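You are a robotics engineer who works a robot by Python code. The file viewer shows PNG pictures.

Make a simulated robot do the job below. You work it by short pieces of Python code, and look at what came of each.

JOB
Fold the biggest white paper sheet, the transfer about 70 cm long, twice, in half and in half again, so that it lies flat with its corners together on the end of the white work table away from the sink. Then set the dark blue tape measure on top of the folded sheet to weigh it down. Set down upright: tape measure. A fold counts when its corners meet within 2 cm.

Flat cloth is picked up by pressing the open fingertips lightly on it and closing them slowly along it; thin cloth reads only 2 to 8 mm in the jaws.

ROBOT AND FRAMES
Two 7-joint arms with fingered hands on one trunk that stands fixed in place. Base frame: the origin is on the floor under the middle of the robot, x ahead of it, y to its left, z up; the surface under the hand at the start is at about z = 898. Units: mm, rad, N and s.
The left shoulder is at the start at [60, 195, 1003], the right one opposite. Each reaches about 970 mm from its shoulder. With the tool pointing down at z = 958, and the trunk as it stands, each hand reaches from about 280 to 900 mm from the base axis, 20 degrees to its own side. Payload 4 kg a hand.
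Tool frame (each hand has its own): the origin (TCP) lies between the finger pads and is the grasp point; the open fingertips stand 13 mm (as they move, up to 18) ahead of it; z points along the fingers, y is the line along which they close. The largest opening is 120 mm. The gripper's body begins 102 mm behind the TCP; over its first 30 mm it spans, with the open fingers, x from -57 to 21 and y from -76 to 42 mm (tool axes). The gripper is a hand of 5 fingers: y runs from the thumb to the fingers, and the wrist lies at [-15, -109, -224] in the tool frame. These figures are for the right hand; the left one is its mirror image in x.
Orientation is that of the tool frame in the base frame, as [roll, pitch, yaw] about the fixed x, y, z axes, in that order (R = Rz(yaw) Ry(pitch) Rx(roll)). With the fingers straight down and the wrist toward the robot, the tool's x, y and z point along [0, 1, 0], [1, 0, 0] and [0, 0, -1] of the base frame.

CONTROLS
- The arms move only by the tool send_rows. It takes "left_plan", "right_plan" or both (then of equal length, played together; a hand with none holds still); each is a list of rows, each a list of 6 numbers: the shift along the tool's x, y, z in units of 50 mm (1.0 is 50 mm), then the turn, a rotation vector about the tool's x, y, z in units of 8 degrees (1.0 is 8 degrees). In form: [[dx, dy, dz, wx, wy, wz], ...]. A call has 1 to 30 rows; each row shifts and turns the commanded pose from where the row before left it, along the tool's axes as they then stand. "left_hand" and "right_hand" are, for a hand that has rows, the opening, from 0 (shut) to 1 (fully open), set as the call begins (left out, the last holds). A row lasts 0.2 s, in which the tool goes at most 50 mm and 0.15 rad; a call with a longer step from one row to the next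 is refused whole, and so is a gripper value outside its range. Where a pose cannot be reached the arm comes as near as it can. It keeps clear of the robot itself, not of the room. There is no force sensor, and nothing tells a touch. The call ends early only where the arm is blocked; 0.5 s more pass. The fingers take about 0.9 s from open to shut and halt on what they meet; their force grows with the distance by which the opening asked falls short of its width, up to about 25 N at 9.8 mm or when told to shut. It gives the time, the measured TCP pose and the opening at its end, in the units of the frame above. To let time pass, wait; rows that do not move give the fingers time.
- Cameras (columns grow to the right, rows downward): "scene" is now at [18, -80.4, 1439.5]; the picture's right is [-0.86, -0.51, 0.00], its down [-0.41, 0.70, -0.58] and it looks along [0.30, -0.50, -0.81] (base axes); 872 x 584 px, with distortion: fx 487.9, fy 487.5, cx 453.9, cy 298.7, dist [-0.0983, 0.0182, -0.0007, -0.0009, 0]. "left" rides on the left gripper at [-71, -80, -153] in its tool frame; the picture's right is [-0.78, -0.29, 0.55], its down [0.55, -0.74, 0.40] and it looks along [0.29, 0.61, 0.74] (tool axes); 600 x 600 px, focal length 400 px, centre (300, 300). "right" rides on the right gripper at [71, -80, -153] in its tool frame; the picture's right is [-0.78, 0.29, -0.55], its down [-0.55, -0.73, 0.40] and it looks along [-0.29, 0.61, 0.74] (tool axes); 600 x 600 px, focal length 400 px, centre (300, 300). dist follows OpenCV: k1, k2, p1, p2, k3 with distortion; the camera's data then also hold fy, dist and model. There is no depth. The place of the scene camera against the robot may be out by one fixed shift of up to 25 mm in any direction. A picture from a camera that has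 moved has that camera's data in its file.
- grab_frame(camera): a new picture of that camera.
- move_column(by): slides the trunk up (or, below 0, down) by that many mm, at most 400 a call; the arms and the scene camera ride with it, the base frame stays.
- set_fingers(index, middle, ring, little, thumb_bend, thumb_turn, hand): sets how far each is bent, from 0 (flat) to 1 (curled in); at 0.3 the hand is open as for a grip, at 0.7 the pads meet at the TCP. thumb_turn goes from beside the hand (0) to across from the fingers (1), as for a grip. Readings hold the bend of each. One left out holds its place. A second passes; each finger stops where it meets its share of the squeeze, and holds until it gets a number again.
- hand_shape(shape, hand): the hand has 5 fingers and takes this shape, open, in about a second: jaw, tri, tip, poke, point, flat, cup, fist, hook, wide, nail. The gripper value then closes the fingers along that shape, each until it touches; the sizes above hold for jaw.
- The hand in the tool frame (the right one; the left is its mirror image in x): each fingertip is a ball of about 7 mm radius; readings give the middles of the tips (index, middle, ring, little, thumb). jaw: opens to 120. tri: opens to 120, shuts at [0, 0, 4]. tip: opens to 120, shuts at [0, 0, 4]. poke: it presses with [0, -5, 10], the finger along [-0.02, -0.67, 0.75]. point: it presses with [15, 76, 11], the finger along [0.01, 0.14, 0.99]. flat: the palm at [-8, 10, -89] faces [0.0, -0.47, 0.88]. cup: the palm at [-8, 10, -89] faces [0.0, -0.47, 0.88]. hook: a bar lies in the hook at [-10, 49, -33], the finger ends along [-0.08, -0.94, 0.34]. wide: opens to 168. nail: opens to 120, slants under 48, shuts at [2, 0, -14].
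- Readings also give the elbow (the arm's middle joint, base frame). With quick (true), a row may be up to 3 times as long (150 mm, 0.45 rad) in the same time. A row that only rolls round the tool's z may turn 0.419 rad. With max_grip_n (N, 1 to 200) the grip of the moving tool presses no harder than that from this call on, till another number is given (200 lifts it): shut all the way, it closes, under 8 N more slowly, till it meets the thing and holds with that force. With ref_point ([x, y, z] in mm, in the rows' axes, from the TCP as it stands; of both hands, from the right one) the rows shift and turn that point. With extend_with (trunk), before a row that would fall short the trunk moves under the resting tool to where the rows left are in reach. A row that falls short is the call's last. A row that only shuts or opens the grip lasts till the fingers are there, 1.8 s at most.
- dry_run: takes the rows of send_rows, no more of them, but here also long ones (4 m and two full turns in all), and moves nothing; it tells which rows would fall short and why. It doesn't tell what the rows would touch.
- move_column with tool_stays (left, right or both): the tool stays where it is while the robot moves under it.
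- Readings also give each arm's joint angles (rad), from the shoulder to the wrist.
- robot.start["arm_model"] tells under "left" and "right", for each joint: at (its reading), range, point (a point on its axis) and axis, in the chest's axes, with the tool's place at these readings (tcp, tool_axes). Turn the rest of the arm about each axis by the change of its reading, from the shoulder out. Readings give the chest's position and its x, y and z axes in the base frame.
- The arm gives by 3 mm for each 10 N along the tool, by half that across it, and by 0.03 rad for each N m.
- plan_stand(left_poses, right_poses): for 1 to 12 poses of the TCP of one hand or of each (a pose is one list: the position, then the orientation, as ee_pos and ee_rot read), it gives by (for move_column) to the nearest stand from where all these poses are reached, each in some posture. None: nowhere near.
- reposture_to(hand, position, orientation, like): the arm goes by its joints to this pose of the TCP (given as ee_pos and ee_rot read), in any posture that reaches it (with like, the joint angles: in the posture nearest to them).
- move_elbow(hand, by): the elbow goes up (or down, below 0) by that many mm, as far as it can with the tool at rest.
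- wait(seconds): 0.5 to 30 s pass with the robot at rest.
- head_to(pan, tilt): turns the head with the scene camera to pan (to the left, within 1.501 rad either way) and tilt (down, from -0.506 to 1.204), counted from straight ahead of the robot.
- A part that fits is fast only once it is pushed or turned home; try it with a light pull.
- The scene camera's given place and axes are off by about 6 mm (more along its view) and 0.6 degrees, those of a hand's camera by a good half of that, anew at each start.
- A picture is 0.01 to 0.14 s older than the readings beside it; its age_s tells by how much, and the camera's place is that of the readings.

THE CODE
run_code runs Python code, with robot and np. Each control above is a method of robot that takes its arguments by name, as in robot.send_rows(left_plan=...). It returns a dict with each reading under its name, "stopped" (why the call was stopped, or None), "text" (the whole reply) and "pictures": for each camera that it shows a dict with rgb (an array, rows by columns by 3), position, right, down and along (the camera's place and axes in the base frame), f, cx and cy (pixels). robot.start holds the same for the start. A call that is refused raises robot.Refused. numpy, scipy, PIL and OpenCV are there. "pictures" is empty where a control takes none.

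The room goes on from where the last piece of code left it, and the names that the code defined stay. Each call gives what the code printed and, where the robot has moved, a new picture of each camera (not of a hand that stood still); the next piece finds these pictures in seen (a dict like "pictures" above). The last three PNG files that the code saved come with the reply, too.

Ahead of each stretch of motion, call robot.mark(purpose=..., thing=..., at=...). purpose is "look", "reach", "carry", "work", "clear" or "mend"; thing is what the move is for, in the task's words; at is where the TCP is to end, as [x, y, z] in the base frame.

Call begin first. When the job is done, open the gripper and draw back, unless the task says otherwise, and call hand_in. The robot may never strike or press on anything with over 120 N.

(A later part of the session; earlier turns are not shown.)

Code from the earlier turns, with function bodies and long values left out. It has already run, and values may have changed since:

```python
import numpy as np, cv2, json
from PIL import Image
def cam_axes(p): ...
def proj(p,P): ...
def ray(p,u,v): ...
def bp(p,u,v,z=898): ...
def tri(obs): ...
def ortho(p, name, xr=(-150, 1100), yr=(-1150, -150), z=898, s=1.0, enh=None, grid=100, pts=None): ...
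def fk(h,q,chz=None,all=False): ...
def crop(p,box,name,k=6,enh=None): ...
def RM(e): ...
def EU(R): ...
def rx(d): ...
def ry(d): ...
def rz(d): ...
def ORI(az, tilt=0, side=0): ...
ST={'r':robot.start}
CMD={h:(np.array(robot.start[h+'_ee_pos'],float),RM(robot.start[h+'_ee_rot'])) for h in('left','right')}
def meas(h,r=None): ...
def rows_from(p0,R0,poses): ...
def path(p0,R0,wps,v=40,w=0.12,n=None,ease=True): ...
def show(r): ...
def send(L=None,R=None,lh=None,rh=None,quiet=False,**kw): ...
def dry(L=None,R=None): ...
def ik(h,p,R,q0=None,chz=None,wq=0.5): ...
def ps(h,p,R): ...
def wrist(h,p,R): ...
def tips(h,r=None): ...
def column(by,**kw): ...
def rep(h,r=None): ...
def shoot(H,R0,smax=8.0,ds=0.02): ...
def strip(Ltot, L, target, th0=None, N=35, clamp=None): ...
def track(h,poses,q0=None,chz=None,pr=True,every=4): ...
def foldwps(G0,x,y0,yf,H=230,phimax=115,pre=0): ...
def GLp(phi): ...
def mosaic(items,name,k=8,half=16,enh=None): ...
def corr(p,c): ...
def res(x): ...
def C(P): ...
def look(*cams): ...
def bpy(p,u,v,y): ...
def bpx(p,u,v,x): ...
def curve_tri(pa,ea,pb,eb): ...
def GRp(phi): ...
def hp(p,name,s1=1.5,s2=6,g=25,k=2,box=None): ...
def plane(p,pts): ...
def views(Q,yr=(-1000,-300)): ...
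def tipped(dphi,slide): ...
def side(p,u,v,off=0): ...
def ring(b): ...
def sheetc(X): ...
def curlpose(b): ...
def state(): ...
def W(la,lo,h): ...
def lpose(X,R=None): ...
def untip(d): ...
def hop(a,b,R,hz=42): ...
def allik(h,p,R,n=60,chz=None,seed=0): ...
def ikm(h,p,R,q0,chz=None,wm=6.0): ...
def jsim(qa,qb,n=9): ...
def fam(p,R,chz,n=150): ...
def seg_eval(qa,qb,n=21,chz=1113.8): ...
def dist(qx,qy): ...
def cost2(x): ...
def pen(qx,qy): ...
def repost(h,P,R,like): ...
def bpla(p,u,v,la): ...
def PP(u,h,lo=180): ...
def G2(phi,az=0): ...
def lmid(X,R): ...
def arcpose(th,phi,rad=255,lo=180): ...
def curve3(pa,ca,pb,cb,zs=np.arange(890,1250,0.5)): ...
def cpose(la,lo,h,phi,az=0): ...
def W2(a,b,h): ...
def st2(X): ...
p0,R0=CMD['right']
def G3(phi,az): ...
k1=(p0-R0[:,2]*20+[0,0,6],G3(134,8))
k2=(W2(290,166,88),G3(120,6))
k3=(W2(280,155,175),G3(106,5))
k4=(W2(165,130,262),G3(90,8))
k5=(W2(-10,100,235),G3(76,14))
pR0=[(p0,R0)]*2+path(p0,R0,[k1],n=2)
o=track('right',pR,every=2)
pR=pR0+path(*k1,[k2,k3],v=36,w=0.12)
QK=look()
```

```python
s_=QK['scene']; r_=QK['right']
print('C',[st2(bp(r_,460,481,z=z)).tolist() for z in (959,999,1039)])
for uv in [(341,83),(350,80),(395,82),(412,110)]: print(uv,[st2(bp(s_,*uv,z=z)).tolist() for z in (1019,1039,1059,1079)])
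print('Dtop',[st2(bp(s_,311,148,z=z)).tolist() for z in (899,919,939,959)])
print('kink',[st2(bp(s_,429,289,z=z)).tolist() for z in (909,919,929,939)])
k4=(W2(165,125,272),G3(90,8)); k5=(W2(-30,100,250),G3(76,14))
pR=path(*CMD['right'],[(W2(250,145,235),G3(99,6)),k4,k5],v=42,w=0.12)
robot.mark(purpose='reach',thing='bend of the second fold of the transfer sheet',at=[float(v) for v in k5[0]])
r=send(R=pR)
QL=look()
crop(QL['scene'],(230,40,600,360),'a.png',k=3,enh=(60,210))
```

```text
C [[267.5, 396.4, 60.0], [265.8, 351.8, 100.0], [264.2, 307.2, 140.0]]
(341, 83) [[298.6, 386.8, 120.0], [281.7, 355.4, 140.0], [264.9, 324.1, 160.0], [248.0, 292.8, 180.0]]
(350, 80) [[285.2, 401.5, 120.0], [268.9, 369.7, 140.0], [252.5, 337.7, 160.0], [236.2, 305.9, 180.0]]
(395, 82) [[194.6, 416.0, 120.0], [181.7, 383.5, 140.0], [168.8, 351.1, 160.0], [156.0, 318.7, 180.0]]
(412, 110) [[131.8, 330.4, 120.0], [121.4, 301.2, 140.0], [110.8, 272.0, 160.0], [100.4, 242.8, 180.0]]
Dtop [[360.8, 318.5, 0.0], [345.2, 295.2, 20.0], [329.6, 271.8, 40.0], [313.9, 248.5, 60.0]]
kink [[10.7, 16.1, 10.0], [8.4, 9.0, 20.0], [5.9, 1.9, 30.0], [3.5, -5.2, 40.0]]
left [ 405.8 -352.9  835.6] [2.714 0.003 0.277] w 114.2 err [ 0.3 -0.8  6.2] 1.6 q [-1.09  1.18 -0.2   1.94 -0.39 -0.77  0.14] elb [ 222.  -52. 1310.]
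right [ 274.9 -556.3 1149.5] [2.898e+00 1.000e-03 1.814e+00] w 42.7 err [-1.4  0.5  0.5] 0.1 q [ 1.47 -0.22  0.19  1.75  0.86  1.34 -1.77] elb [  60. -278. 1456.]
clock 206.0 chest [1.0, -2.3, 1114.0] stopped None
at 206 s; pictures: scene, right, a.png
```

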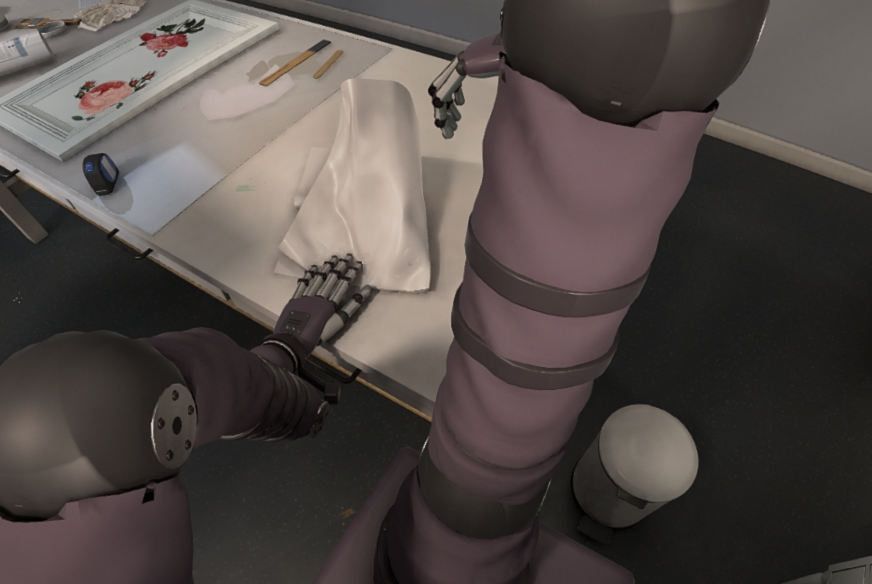

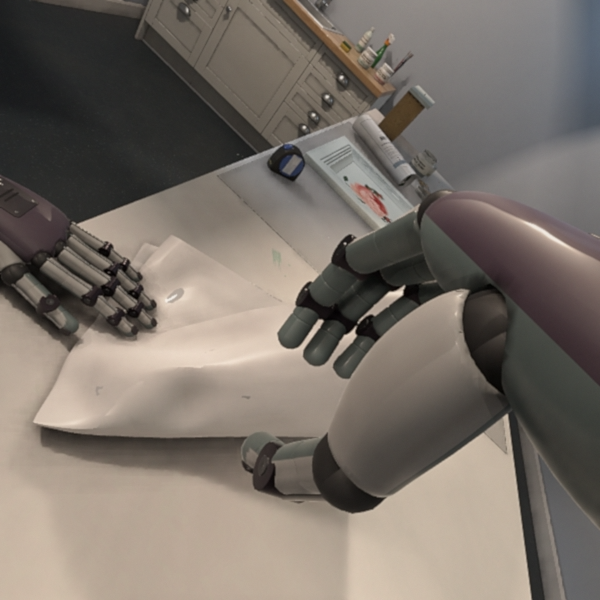

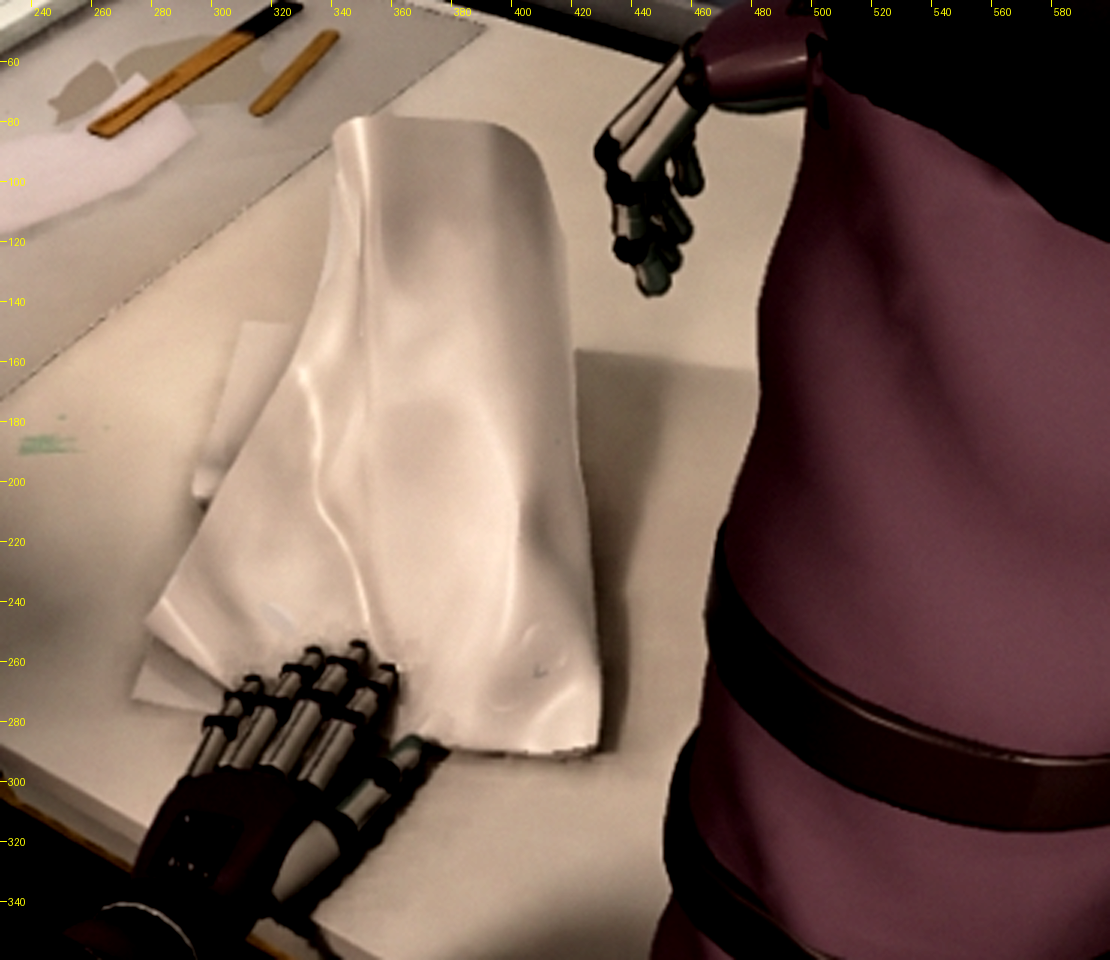

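```python
s_=QL['scene']; r_=QL['right']
X,e=tri([(s_,429,289),(r_,33,421)]); print('kink',st2(X),sheetc(X),e); Kx=X
X,e=tri([(s_,273,272),(r_,145,243)]); print('A',st2(X),sheetc(X),e); Ax=X
X,e=tri([(s_,278,247),(r_,172,236)]); print('B',st2(X),sheetc(X),e)
X,e=tri([(s_,409,263),(r_,99,389)]); print('spot',st2(X),e)
X,e=tri([(s_,415,206),(r_,246,397)]); print('spot2',st2(X),e)
print(np.degrees(np.arctan2(*(sheetc(Ax)-sheetc(Kx))[[1,0]])),np.linalg.norm(Ax-Kx))
for uv in [(100,436),(200,437),(310,437)]: print([st2(bp(r_,*uv,z=z)).tolist() for z in (899,919,939)])
for uv in [(430,260),(426,210),(421,157)]: print('s',[st2(bp(s_,*uv,z=z)).tolist() for z in (899,919,939,959)])
crop(r_,(0,210,360,500),'a.png',k=4,enh=(90,220))
crop(s_,(340,180,450,310),'b.png',k=9,enh=(90,220))
```

```text
kink [ 8.8  7.2 21.4] [ 20.8 254.3  21.4] [array([-0.9, -0.7]), array([-2.1,  1.9])]
A [278.4 -12.8   2.9] [266.3 367.5   2.9] [array([-0.2, -0.4]), array([-0.5,  0.3])]
B [267.8  10.4  45.2] [264.5 342.   45.2] [array([-0.5, -0.9]), array([-1.1,  0.6])]
spot [48.5 35.9 39.1] [array([-0.1, -0.1]), array([-0.3,  0.2])]
spot2 [ 77.6 147.   69.7] [array([-3.7, -6.6]), array([-11.3,   7.8])]
24.754417162776058 270.96916950027753
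[[31.5, 59.6, 0.0], [22.3, 57.8, 20.0], [13.0, 55.9, 40.0]]
[[72.8, 148.0, 0.0], [61.4, 141.4, 20.0], [49.9, 134.9, 40.0]]
[[138.9, 286.1, 0.0], [124.0, 272.3, 20.0], [109.0, 258.4, 40.0]]
s [[27.8, 81.7, 0.0], [22.5, 65.6, 20.0], [17.2, 49.6, 40.0], [11.8, 33.5, 60.0]]
s [[69.2, 197.2, 0.0], [62.6, 177.6, 20.0], [55.9, 157.9, 40.0], [49.3, 138.2, 60.0]]
s [[123.7, 344.7, 0.0], [115.4, 320.4, 20.0], [107.1, 296.1, 40.0], [98.7, 271.9, 60.0]]
at 206 s; pictures: a.png, b.png
```

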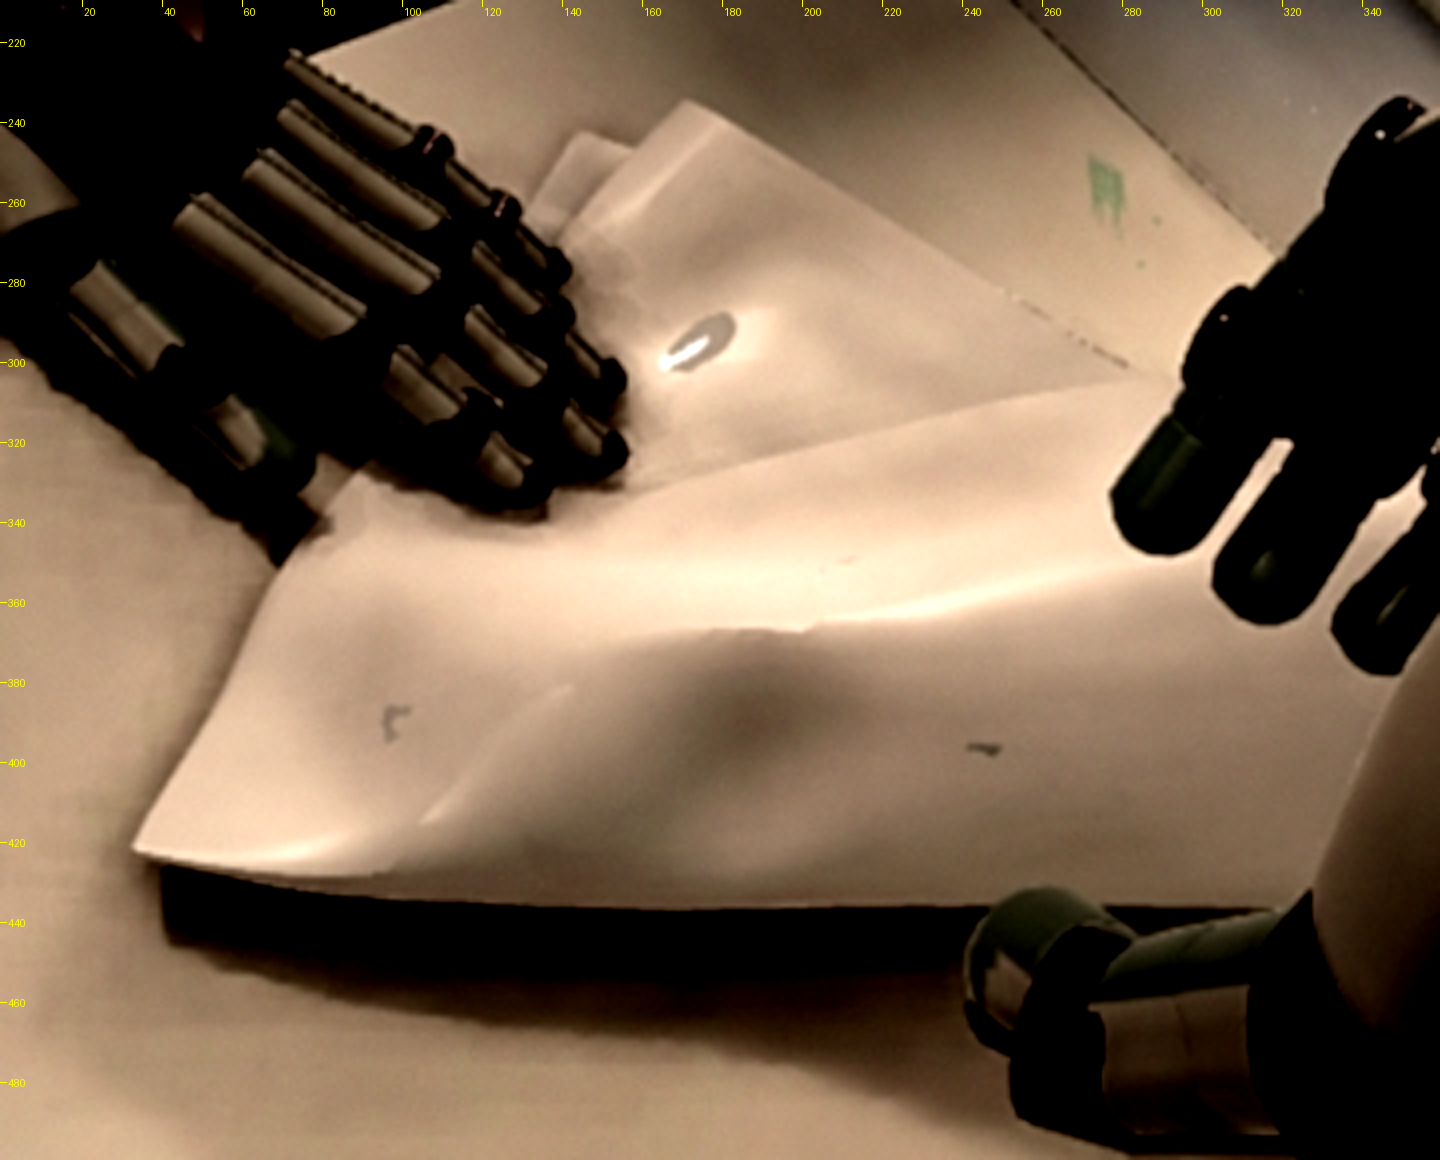

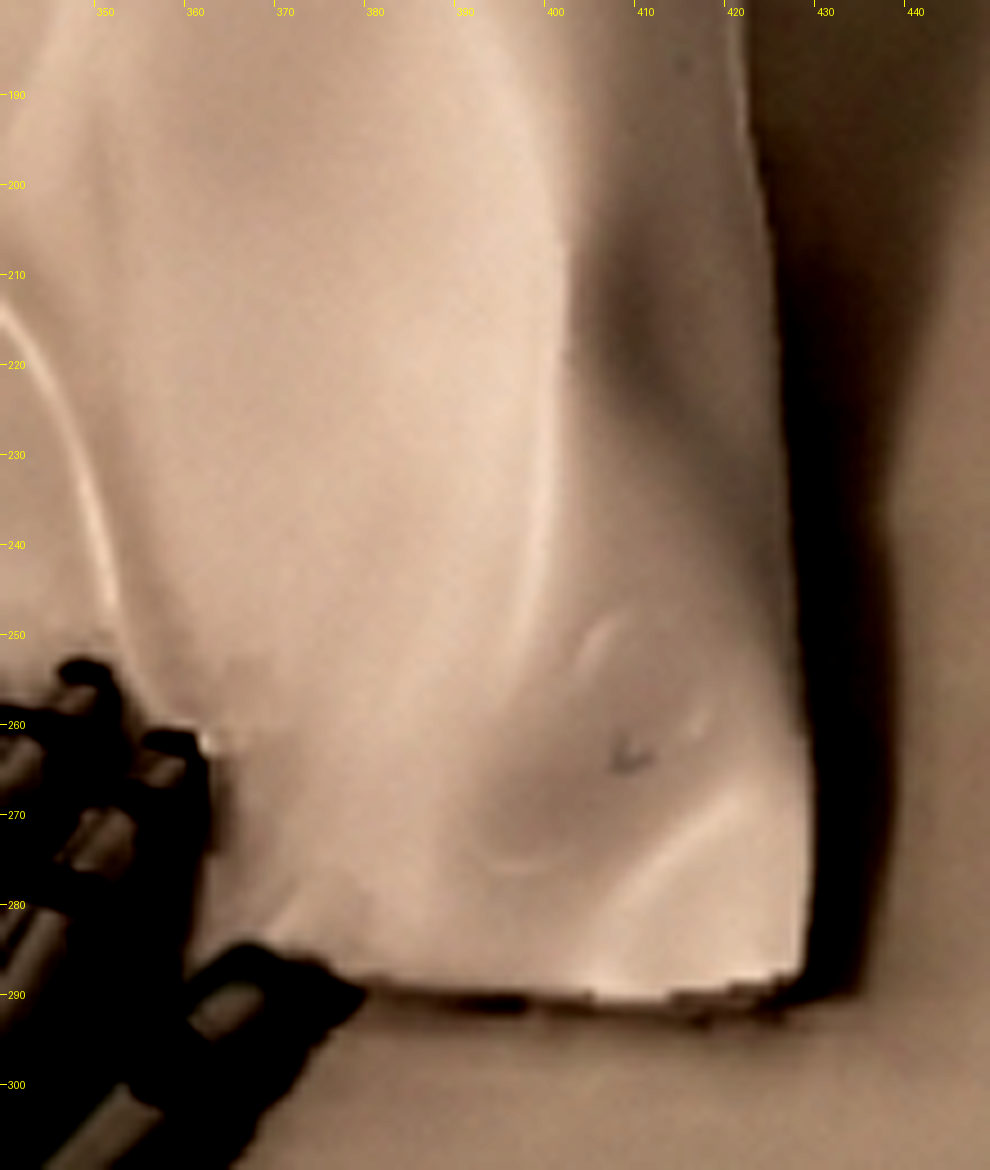

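```python
K2=np.array([14.,251.5]); psi=24.7
mtR=np.array([-10.8,129.2,-20.8])
def rpose(X,R): return (np.array(X)-R@mtR,R)
RRf=ORI(20,18,0)
pR1=path(*CMD['right'],[rpose(W2(85,62,190),RRf),rpose(W2(80,56,110),RRf)],v=42,w=0.12)
pR2=path(*pR1[-1],[rpose(W2(76,55,55),RRf),rpose(W2(64,54,14),RRf),rpose(W2(45,54,10),RRf)],v=14,w=0.1)
print(len(pR1),len(pR2),dry(R=pR1+pR2))
o=track('right',pR1+pR2,every=4)
print([st2(t).tolist() for t in tips('left')])
```

```text
6 10 every row is in reach
right fingertips at the last pose, as now bent (base frame): [[254.0, -509.0, 853.0], [259.0, -525.0, 853.0], [265.0, -542.0, 858.0], [267.0, -556.0, 873.0], [204.0, -534.0, 837.0]]
   0 [ 275. -547. 1128.] e 0 [ 1.47 -0.2   0.19  1.8   0.88  1.31 -1.84] elb [  63. -282. 1458.] wr [ 123. -604. 1317.]
   4 [ 265. -515.  968.] e 0 [ 1.48  0.06  0.15  2.01  0.98  1.15 -2.32] elb [  70. -367. 1423.] wr [ 108. -588. 1147.]
   8 [ 261. -515.  916.] e 0 [ 1.49  0.18  0.14  2.02  1.01  1.08 -2.44] elb [  72. -405. 1399.] wr [ 104. -588. 1095.]
   12 [ 252. -517.  861.] e 0 [ 1.52  0.33  0.14  1.99  1.03  1.04 -2.57] elb [  72. -445. 1364.] wr [  95. -590. 1040.]
   15 [ 229. -525.  849.] e 0 [ 1.56  0.37  0.11  1.96  1.01  1.07 -2.6 ] elb [  66. -455. 1354.] wr [  72. -598. 1028.]
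[[135.2, 35.6, 9.2], [156.7, 51.0, 7.5], [179.1, 41.2, 8.4], [204.5, 12.8, 11.9], [102.0, -15.0, 16.3]]
at 206 s; pictures: scene
```

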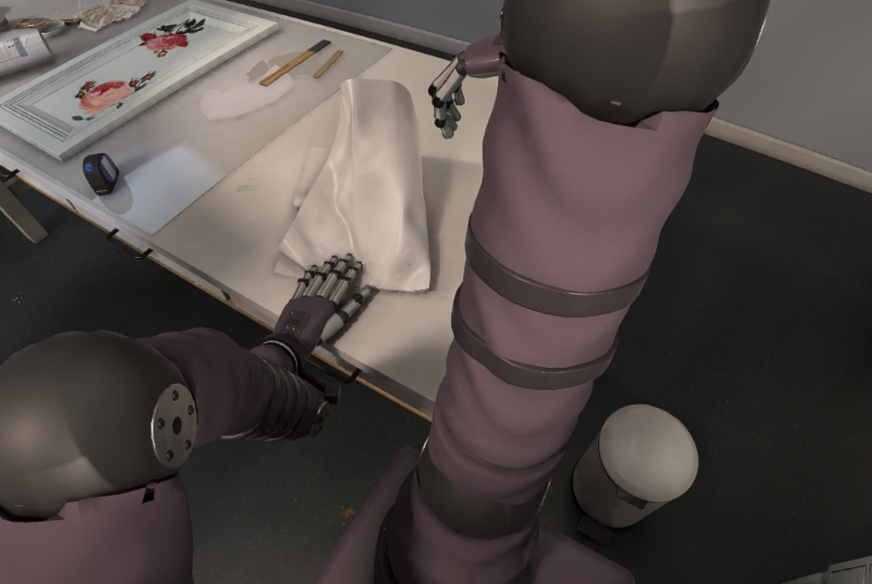

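```python
robot.mark(purpose='work',thing='crease of the second fold of the transfer sheet',at=[float(v) for v in pR2[-1][0]])
r=robot.hand_shape(shape='flat',hand='right'); ST['r']=r; print(r['right_fingertips'])
r=send(R=pR1+pR2); rep('right'); print([st2(t).tolist() for t in tips('right')])
QM=look()
crop(QM['scene'],(230,40,600,360),'a.png',k=3,enh=(60,210))
Image.fromarray(QM['left']['rgb']).save('b.png')
```

```text
[[11.3, 115.3, -24.1], [-11.9, 121.4, -11.8], [-33.4, 115.3, -22.3], [-55.1, 88.1, -32.9], [50.5, 73.4, -52.6]]
left [ 404.5 -352.9  834.7] [ 2.717 -0.003  0.273] w 0.1 err [-1.  -0.8  5.3] 1.3 q [-1.09  1.18 -0.2   1.94 -0.39 -0.76  0.13] elb [ 223.  -50. 1311.]
right [ 228.4 -523.4  850.7] [2.81  0.009 1.927] w 114.3 err [-1.   1.2  1.4] 1.2 q [ 1.57  0.37  0.13  1.97  1.02  1.09 -2.62] elb [  64. -458. 1358.]
clock 210.7 chest [0.8, -2.4, 1114.1] stopped None
right [ 228.4 -523.4  850.7] err [-1.   1.2  1.4] w 114.3 tipz [913.5 910.8 910.7 920.  925.1] tool [[10.9, 117.0, -26.2], [-12.2, 127.9, -19.4], [46.0, 75.7, -53.1]]
[[30.0, 29.6, 14.5], [42.7, 52.6, 11.8], [31.8, 72.6, 11.7], [4.8, 96.7, 21.0], [-18.3, -5.0, 26.1]]
at 211 s; pictures: scene, right, a.png, b.png
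```

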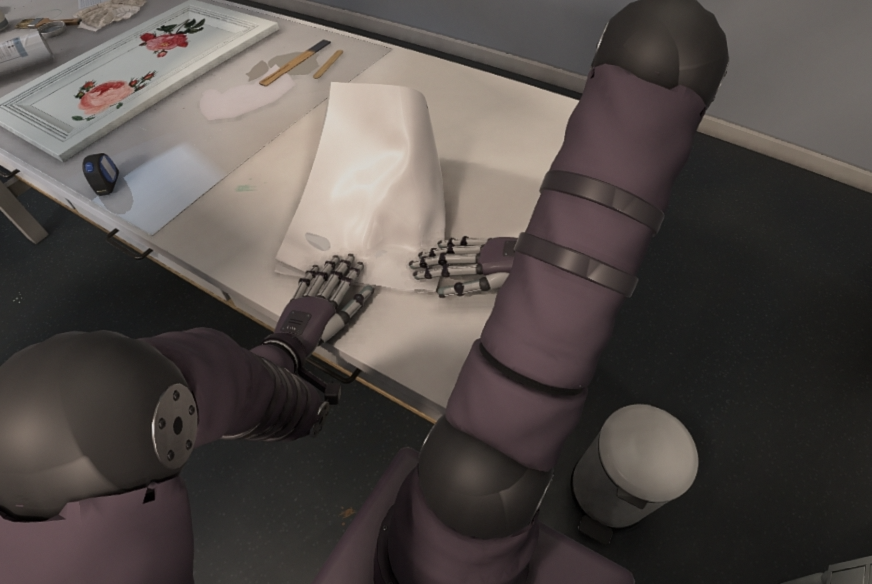

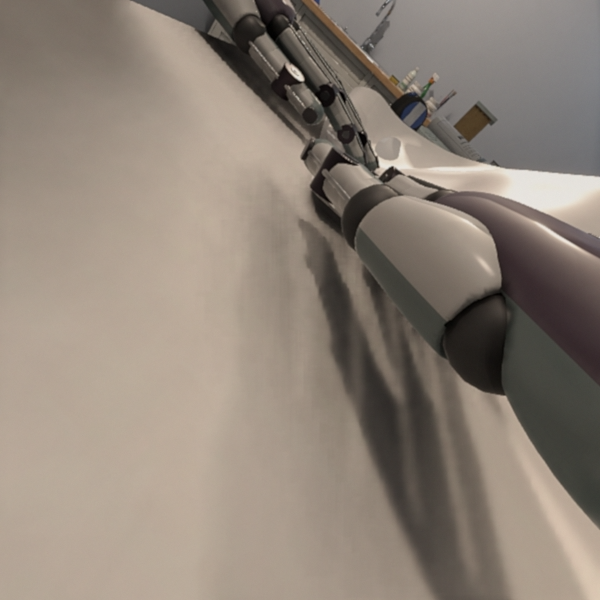

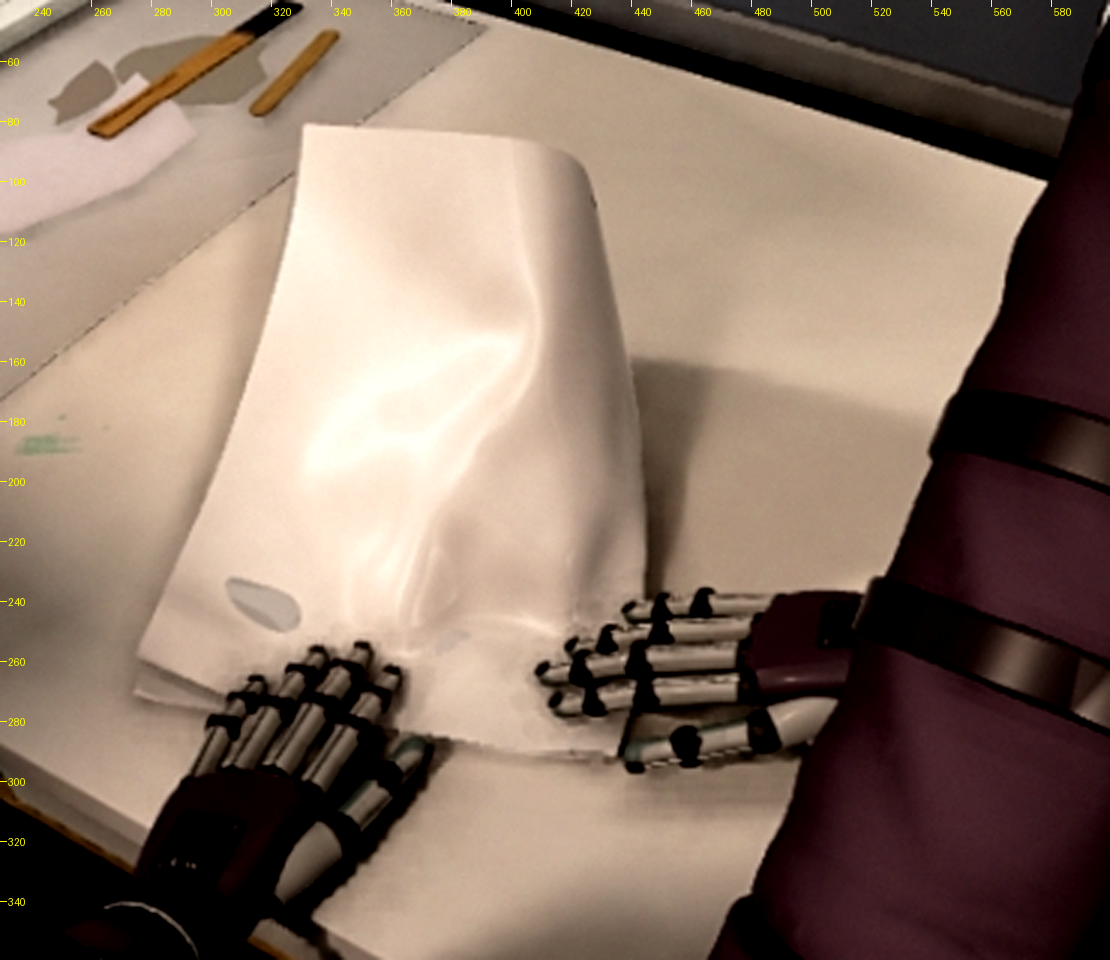

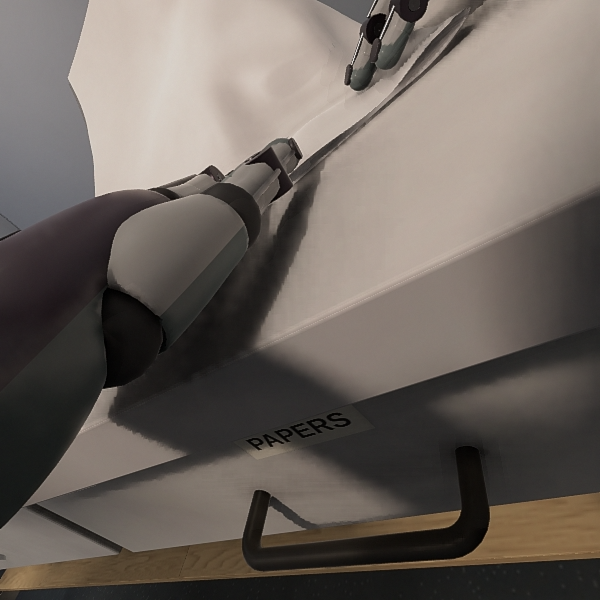

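```python
def stroke(b,hi=95,a0=78,a1=45,hd=10,R=None,start=None):
    R=RRf if R is None else R
    p0,R0=start or CMD['right']; t0=st2(p0+R0@mtR)
    up=path(p0,R0,[rpose(W2(t0[0]+2,t0[1]+2,t0[2]+0.45*hi),R0),rpose(W2((t0[0]+a0)/2,t0[1]*.55+b*.45,hi),R),rpose(W2(a0,b,hi-4),R)],v=38,w=0.12)
    dn=path(*up[-1],[rpose(W2(a0-4,b,50),R),rpose(W2(a0-15,b,hd+4),R),rpose(W2(a1,b,hd),R)],v=18,w=0.1)
    return up+dn
pR=stroke(102,hi=100); print(len(pR))
robot.mark(purpose='work',thing='crease of the second fold of the transfer sheet',at=[float(v) for v in pR[-1][0]])
r=send(R=pR); rep('right'); print([st2(t).tolist() for t in tips('right')])
QN=look()
crop(QN['scene'],(230,40,600,360),'a.png',k=3,enh=(60,210))
Image.fromarray(QN['left']['rgb']).save('b.png')
```

```text
12
left [ 403.7 -352.3  834.9] [ 2.717 -0.003  0.273] w 0.1 err [-1.8 -0.2  5.5] 1.3 q [-1.1   1.18 -0.2   1.94 -0.39 -0.76  0.14] elb [ 223.  -50. 1311.]
right [ 245.2 -569.2  852.9] [2.807 0.012 1.931] w 114.3 err [-0.4  0.6  3.6] 1.5 q [ 1.57  0.42  0.16  1.81  0.97  1.12 -2.51] elb [  69. -465. 1339.]
clock 214.3 chest [0.6, -2.5, 1113.8] stopped None
right [ 245.2 -569.2  852.9] err [-0.4  0.6  3.6] w 114.3 tipz [915.9 914.2 916.9 918.7 927.4] tool [[10.9, 117.0, -26.2], [-11.3, 128.6, -20.0], [46.0, 75.7, -53.1]]
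[[30.1, 77.8, 16.9], [43.4, 99.8, 15.2], [33.9, 122.0, 17.9], [3.7, 145.4, 19.7], [-18.4, 43.3, 28.4]]
at 215 s; pictures: scene, right, left, a.png, b.png
```

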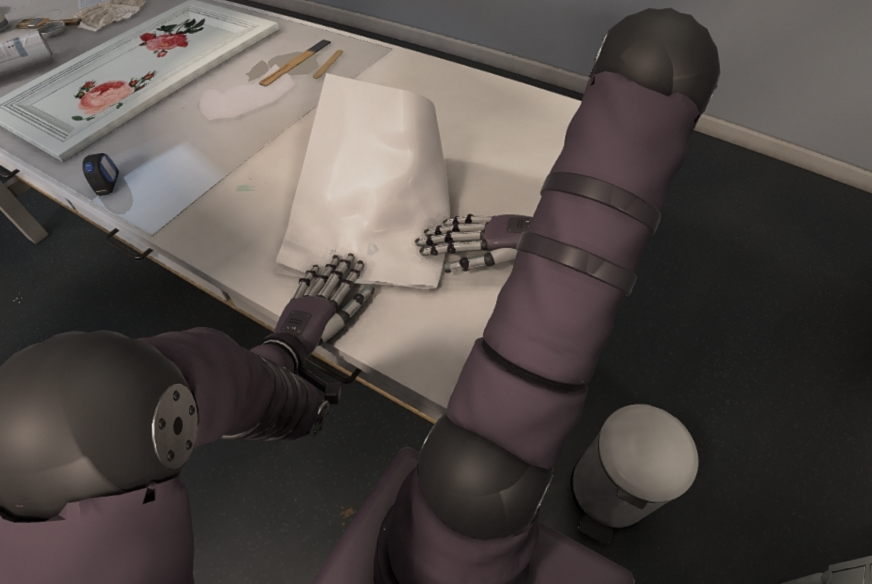

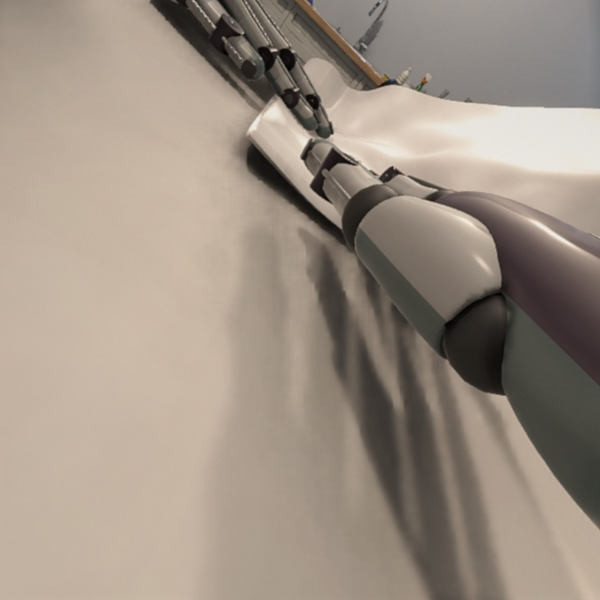

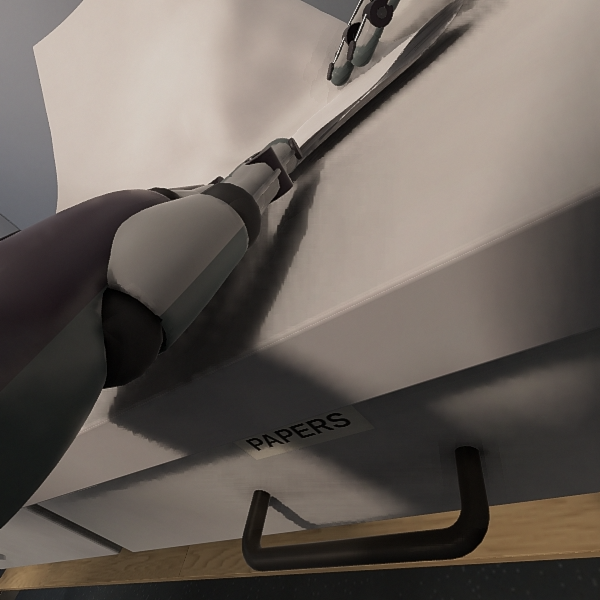

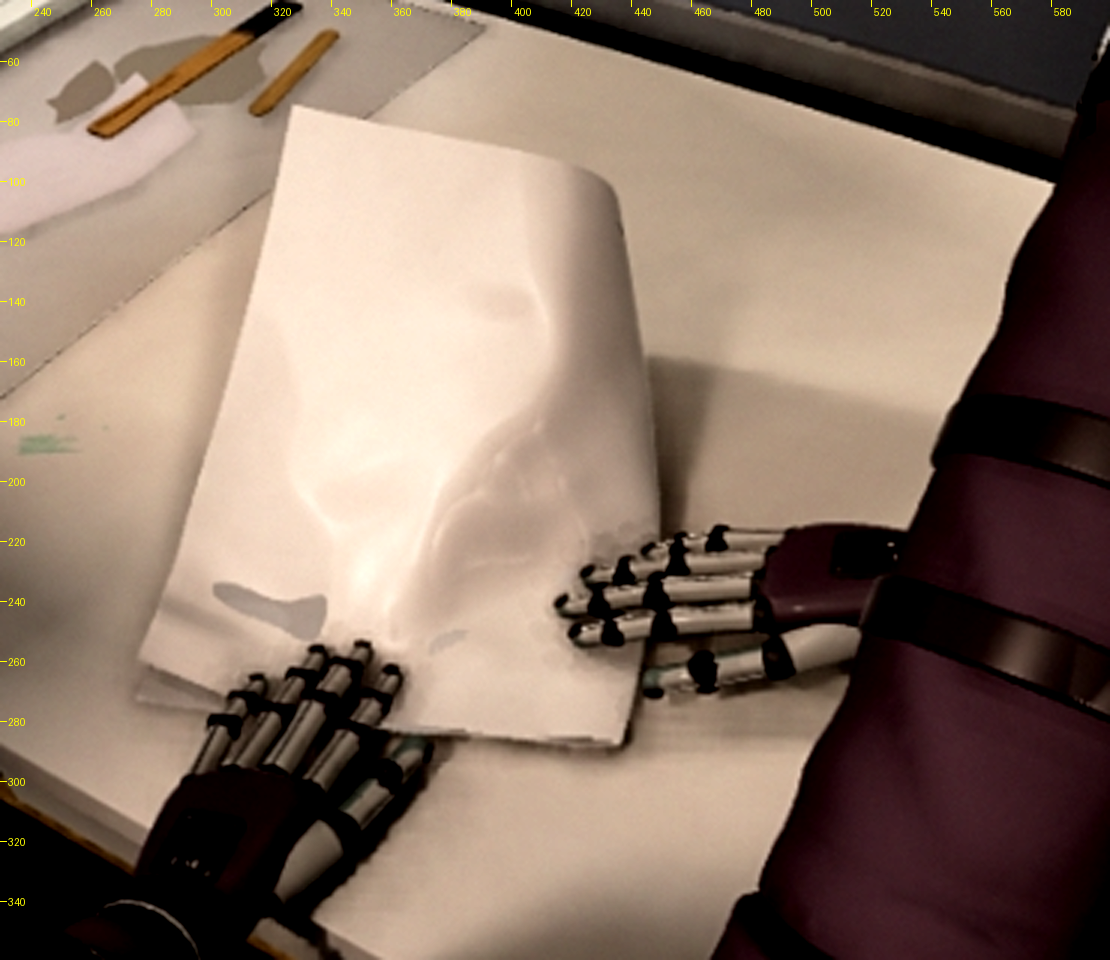

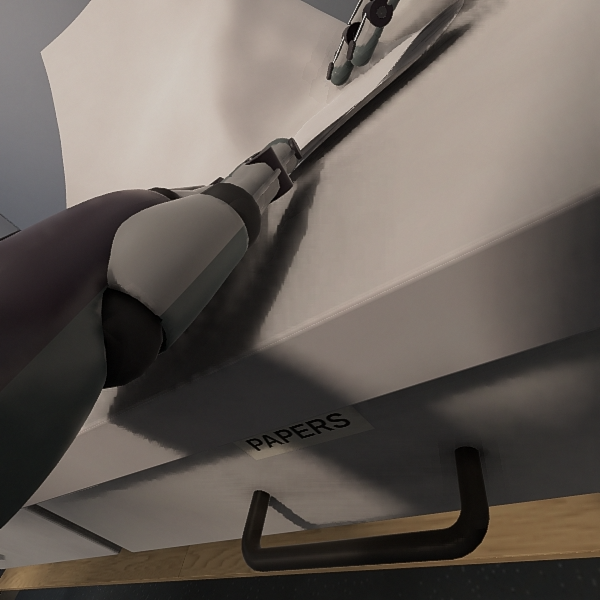

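```python
s_=QN['scene']; r_=QN['right']; l_=QN['left']
X,e=tri([(s_,326.5,74),(l_,41,52)]); print('C',st2(X),e)
X,e=tri([(s_,437,288),(r_,247,135)]); print('kink',st2(X),e)
X,e=tri([(s_,276,259),(r_,306,63)]); print('B',st2(X),e)
for uv in [(441,262),(449,210),(445,160),(437,115),(430,98)]: print('s',uv,[st2(bp(s_,*uv,z=z)).tolist() for z in (909,929,959,999)])
crop(r_,(200,30,600,260),'a.png',k=3,enh=(90,240))
crop(s_,(340,170,480,310),'b.png',k=8,enh=(120,230))
```

```text
C [239.7 288.9 201.4] [array([1. , 0.1]), array([-1.5,  0.8])]
kink [-5.2 11.1 10.5] [array([-0. ,  0.1]), array([0.5, 0. ])]
B [267.1   6.5  25.2] [array([-0.1,  2. ]), array([ 3.4, -0. ])]
s (441, 262) [[-0.7, 66.7, 10.0], [-4.3, 50.3, 30.0], [-9.6, 25.7, 60.0], [-16.8, -7.1, 100.0]]
s (449, 210) [[9.1, 191.7, 10.0], [5.1, 171.4, 30.0], [-0.6, 140.8, 60.0], [-8.4, 100.1, 100.0]]
s (445, 160) [[43.7, 332.2, 10.0], [38.7, 307.3, 30.0], [31.3, 270.1, 60.0], [21.3, 220.5, 100.0]]
s (437, 115) [[91.1, 483.9, 10.0], [84.7, 454.4, 30.0], [75.0, 409.9, 60.0], [62.0, 350.7, 100.0]]
s (430, 98) [[120.8, 548.2, 10.0], [113.4, 516.6, 30.0], [102.3, 469.0, 60.0], [87.4, 405.8, 100.0]]
at 215 s; pictures: a.png, b.png
```

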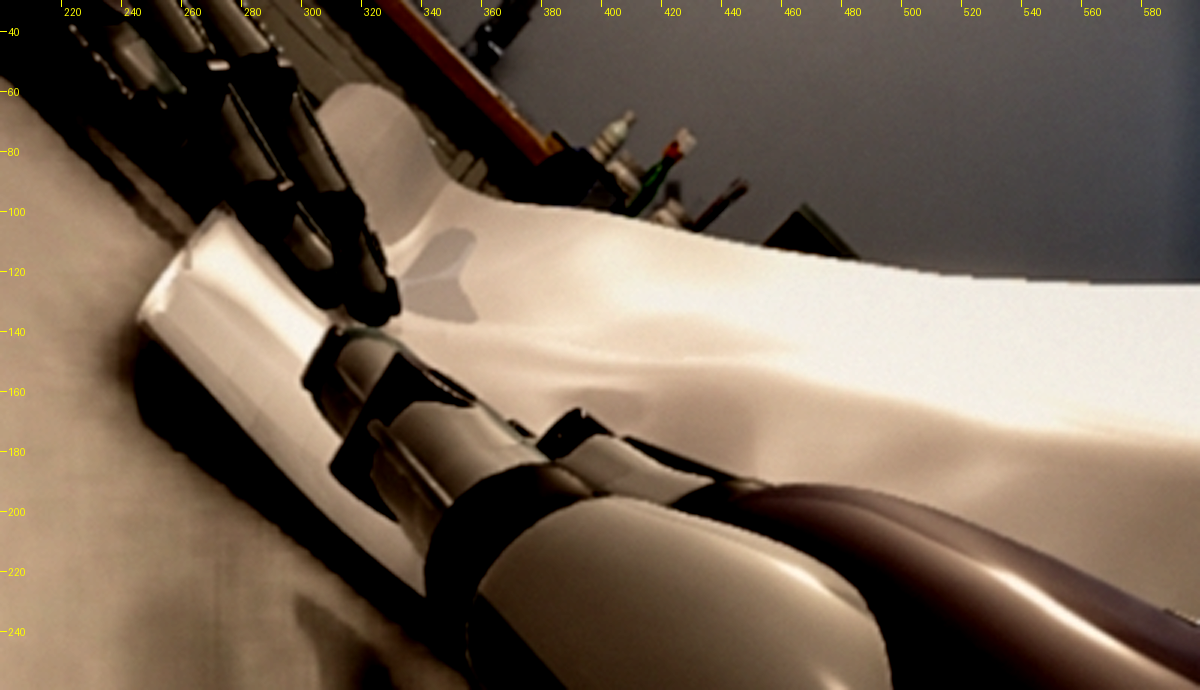

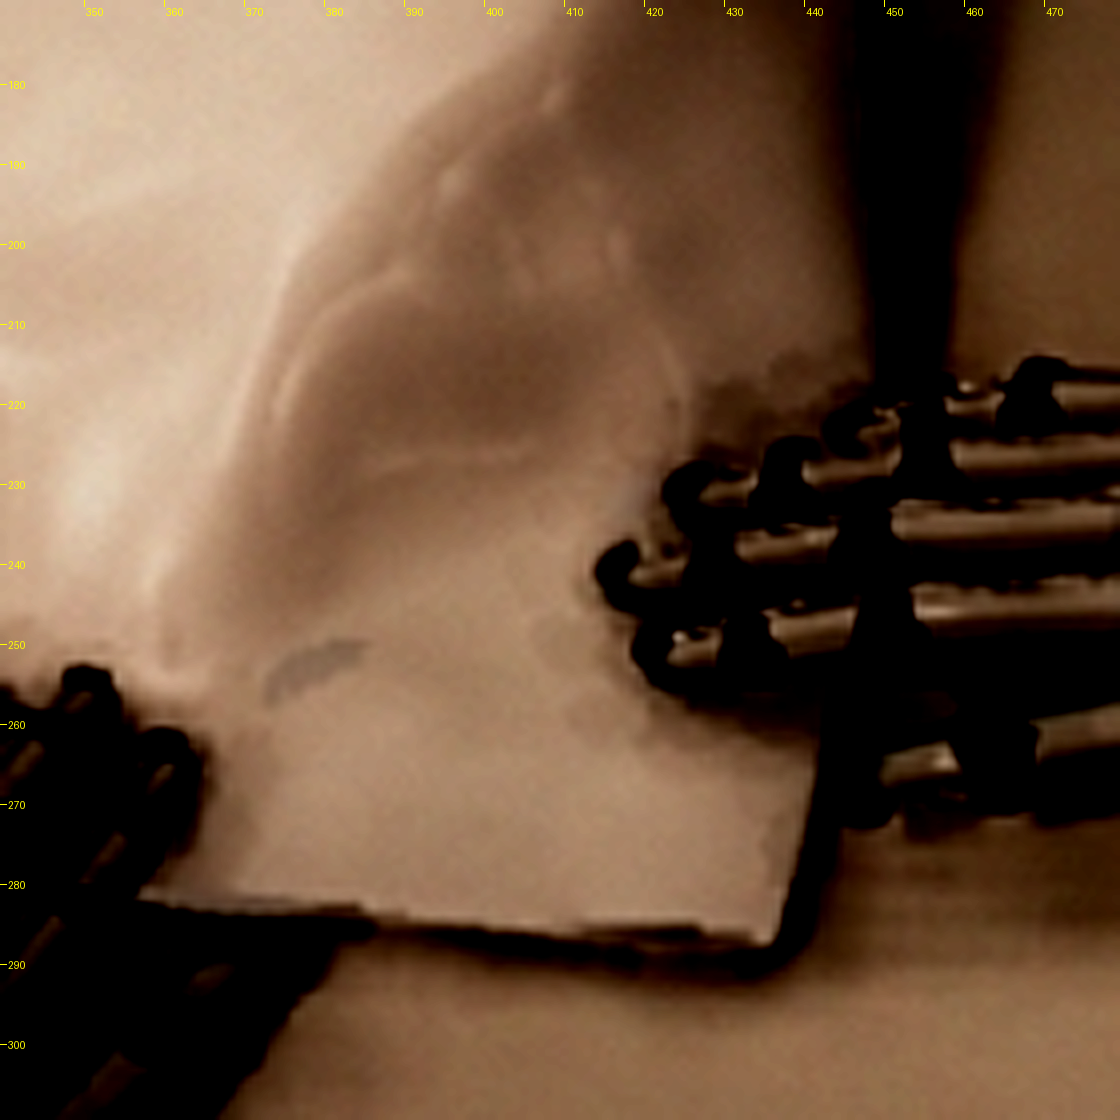

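```python
RLf=ORI(-72,21,0)
pl0,Rl0=CMD['left']
up=path(pl0,Rl0,[lpose(W2(157,48,45),Rl0),lpose(W2(160,85,112),RLf),lpose(W2(165,150,128),RLf)],v=34,w=0.1)
dn=path(*up[-1],[lpose(W2(168,158,70),RLf),lpose(W2(170,162,25),RLf),lpose(W2(170,163,6),RLf)],v=20)
pL=up+dn; print(len(pL),dry(L=pL))
robot.mark(purpose='work',thing='middle of the folded transfer sheet, holding it down',at=[float(v) for v in pL[-1][0]])
r=send(L=pL); rep('left'); print([st2(t).tolist() for t in tips('left')]);print([st2(t).tolist() for t in tips('right')])
QO=look()
crop(QO['scene'],(230,40,600,360),'a.png',k=3,enh=(60,210))
Image.fromarray(QO['right']['rgb']).save('b.png')
```

```text
15 every row is in reach
left fingertips at the last pose, as now bent (base frame): [[471.0, -549.0, 905.0], [497.0, -555.0, 904.0], [515.0, -538.0, 906.0], [528.0, -503.0, 910.0], [423.0, -515.0, 915.0]]
left [ 453.7 -451.6  844.5] [2.745e+00 2.000e-03 3.160e-01] w 0.1 err [ 2.  -0.5  8.7] 1.7 q [-1.09  1.33 -0.18  1.51 -0.45 -0.46  0.28] elb [ 229.  -80. 1264.]
right [ 245.  -569.9  851.7] [2.815 0.004 1.925] w 114.3 err [-0.6 -0.1  2.4] 0.8 q [ 1.56  0.43  0.16  1.81  0.97  1.1  -2.5 ] elb [  69. -469. 1338.]
clock 220.0 chest [0.9, -1.4, 1113.9] stopped None
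left [ 453.7 -451.6  844.5] err [ 2.  -0.5  8.7] w 0.1 tipz [915.2 913.5 913.8 919.  922.7] tool [[-11.3, 117.1, -27.6], [9.8, 130.0, -20.4], [-47.7, 75.4, -53.1]]
[[150.5, 147.7, 16.2], [171.1, 162.9, 14.5], [194.6, 151.3, 14.8], [218.6, 124.7, 20.0], [115.5, 98.3, 23.7]]
[[29.6, 78.5, 15.5], [42.8, 101.3, 12.8], [33.2, 123.5, 14.6], [4.2, 146.4, 22.5], [-17.9, 44.8, 27.1]]
at 221 s; pictures: scene, left, a.png, b.png
```

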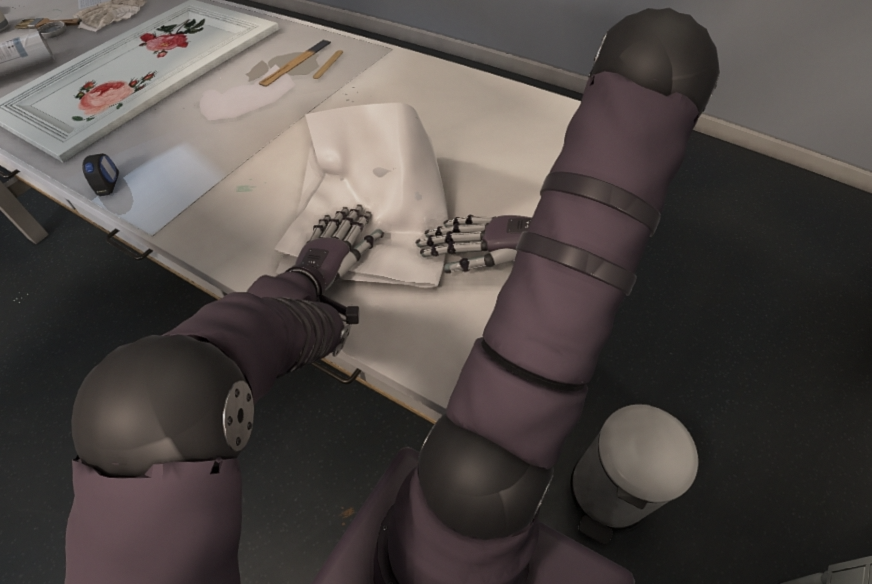

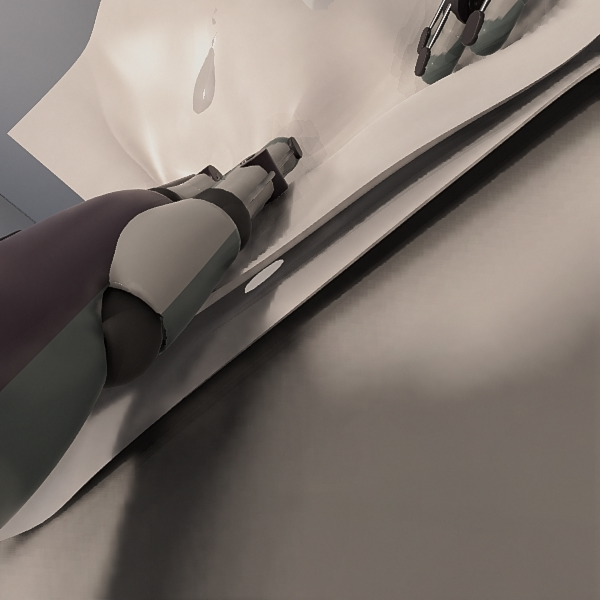

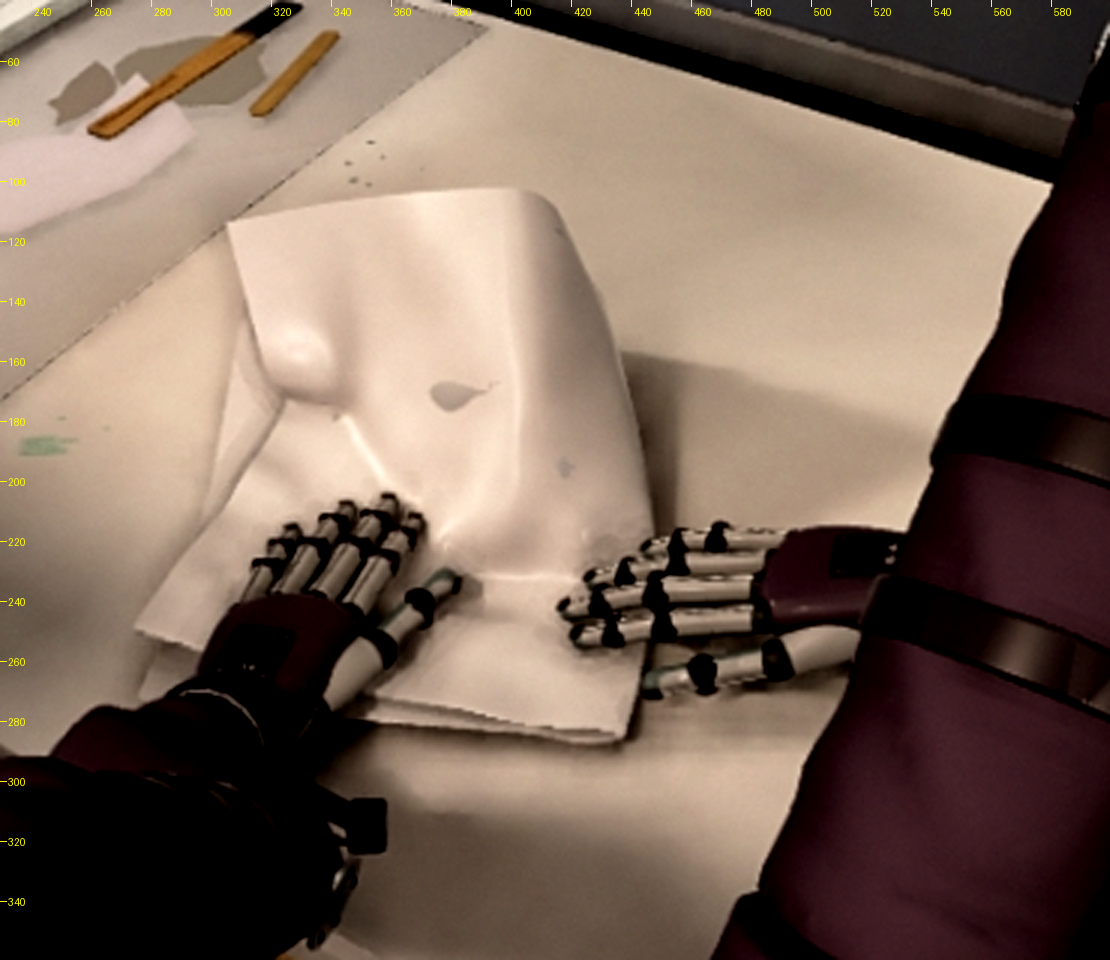

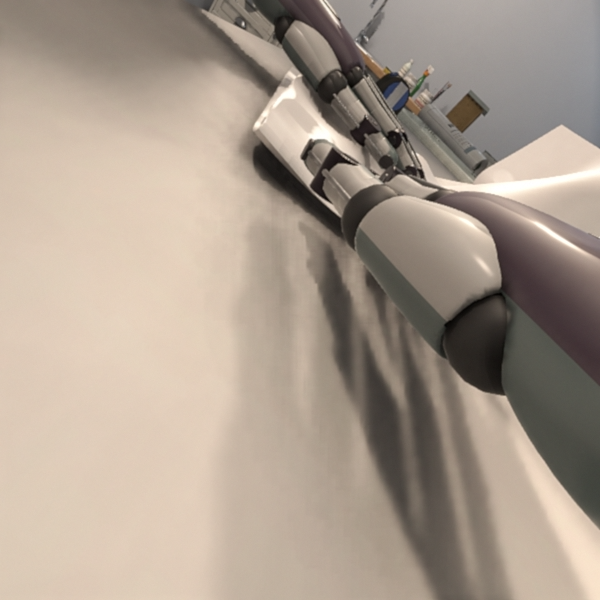

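```python
r=robot.wait(seconds=2); ST['r']=r
rep('left'); rep('right')
QP=look()
s_=QP['scene']; r_=QP['right']; l_=QP['left']
X,e=tri([(s_,305,113),(l_,8,134)]); print('C',st2(X),e)
X,e=tri([(s_,305,113),(r_,562,124)]); print('C',st2(X),e)
X,e=tri([(s_,379,171),(l_,204,90)]); print('spot',st2(X),e)
X,e=tri([(s_,275,249),(r_,201,11)]); print('B',st2(X),e)
crop(s_,(265,90,465,300),'a.png',k=6,enh=(90,225))
crop(l_,(0,0,600,330),'b.png',k=2,enh=(80,225))
print(np.abs(QP['scene']['rgb'].astype(int)-QO['scene']['rgb']).mean())
```

```text
left [ 452.6 -451.6  843.4] err [ 0.9 -0.5  7.6] w 0.1 tipz [913.2 911.  911.9 915.  922. ] tool [[-13.0, 117.4, -26.9], [10.7, 127.4, -20.5], [-45.0, 76.0, -53.4]]
right [ 245.3 -571.1  852.1] err [-0.3 -1.3  2.8] w 0.0 tipz [913.8 912.2 914.  919.9 926.5] tool [[11.9, 117.0, -25.6], [-11.0, 128.0, -20.1], [46.0, 75.7, -53.1]]
C [284.9 260.  139.4] [array([-0.2,  0. ]), array([ 0.3, -0.2])]
C [281.7 255.4 143.4] [array([ 0.2, -0.3]), array([-0.7, -0. ])]
spot [140.4 210.7  66.9] [array([0.3, 0.1]), array([-0.8,  0.4])]
B [230.  -46.   37.8] [array([ 7.8, 35.9]), array([ 65.2, -11. ])]
1.3780423945373046
at 225 s; pictures: scene, right, left, a.png, b.png
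```

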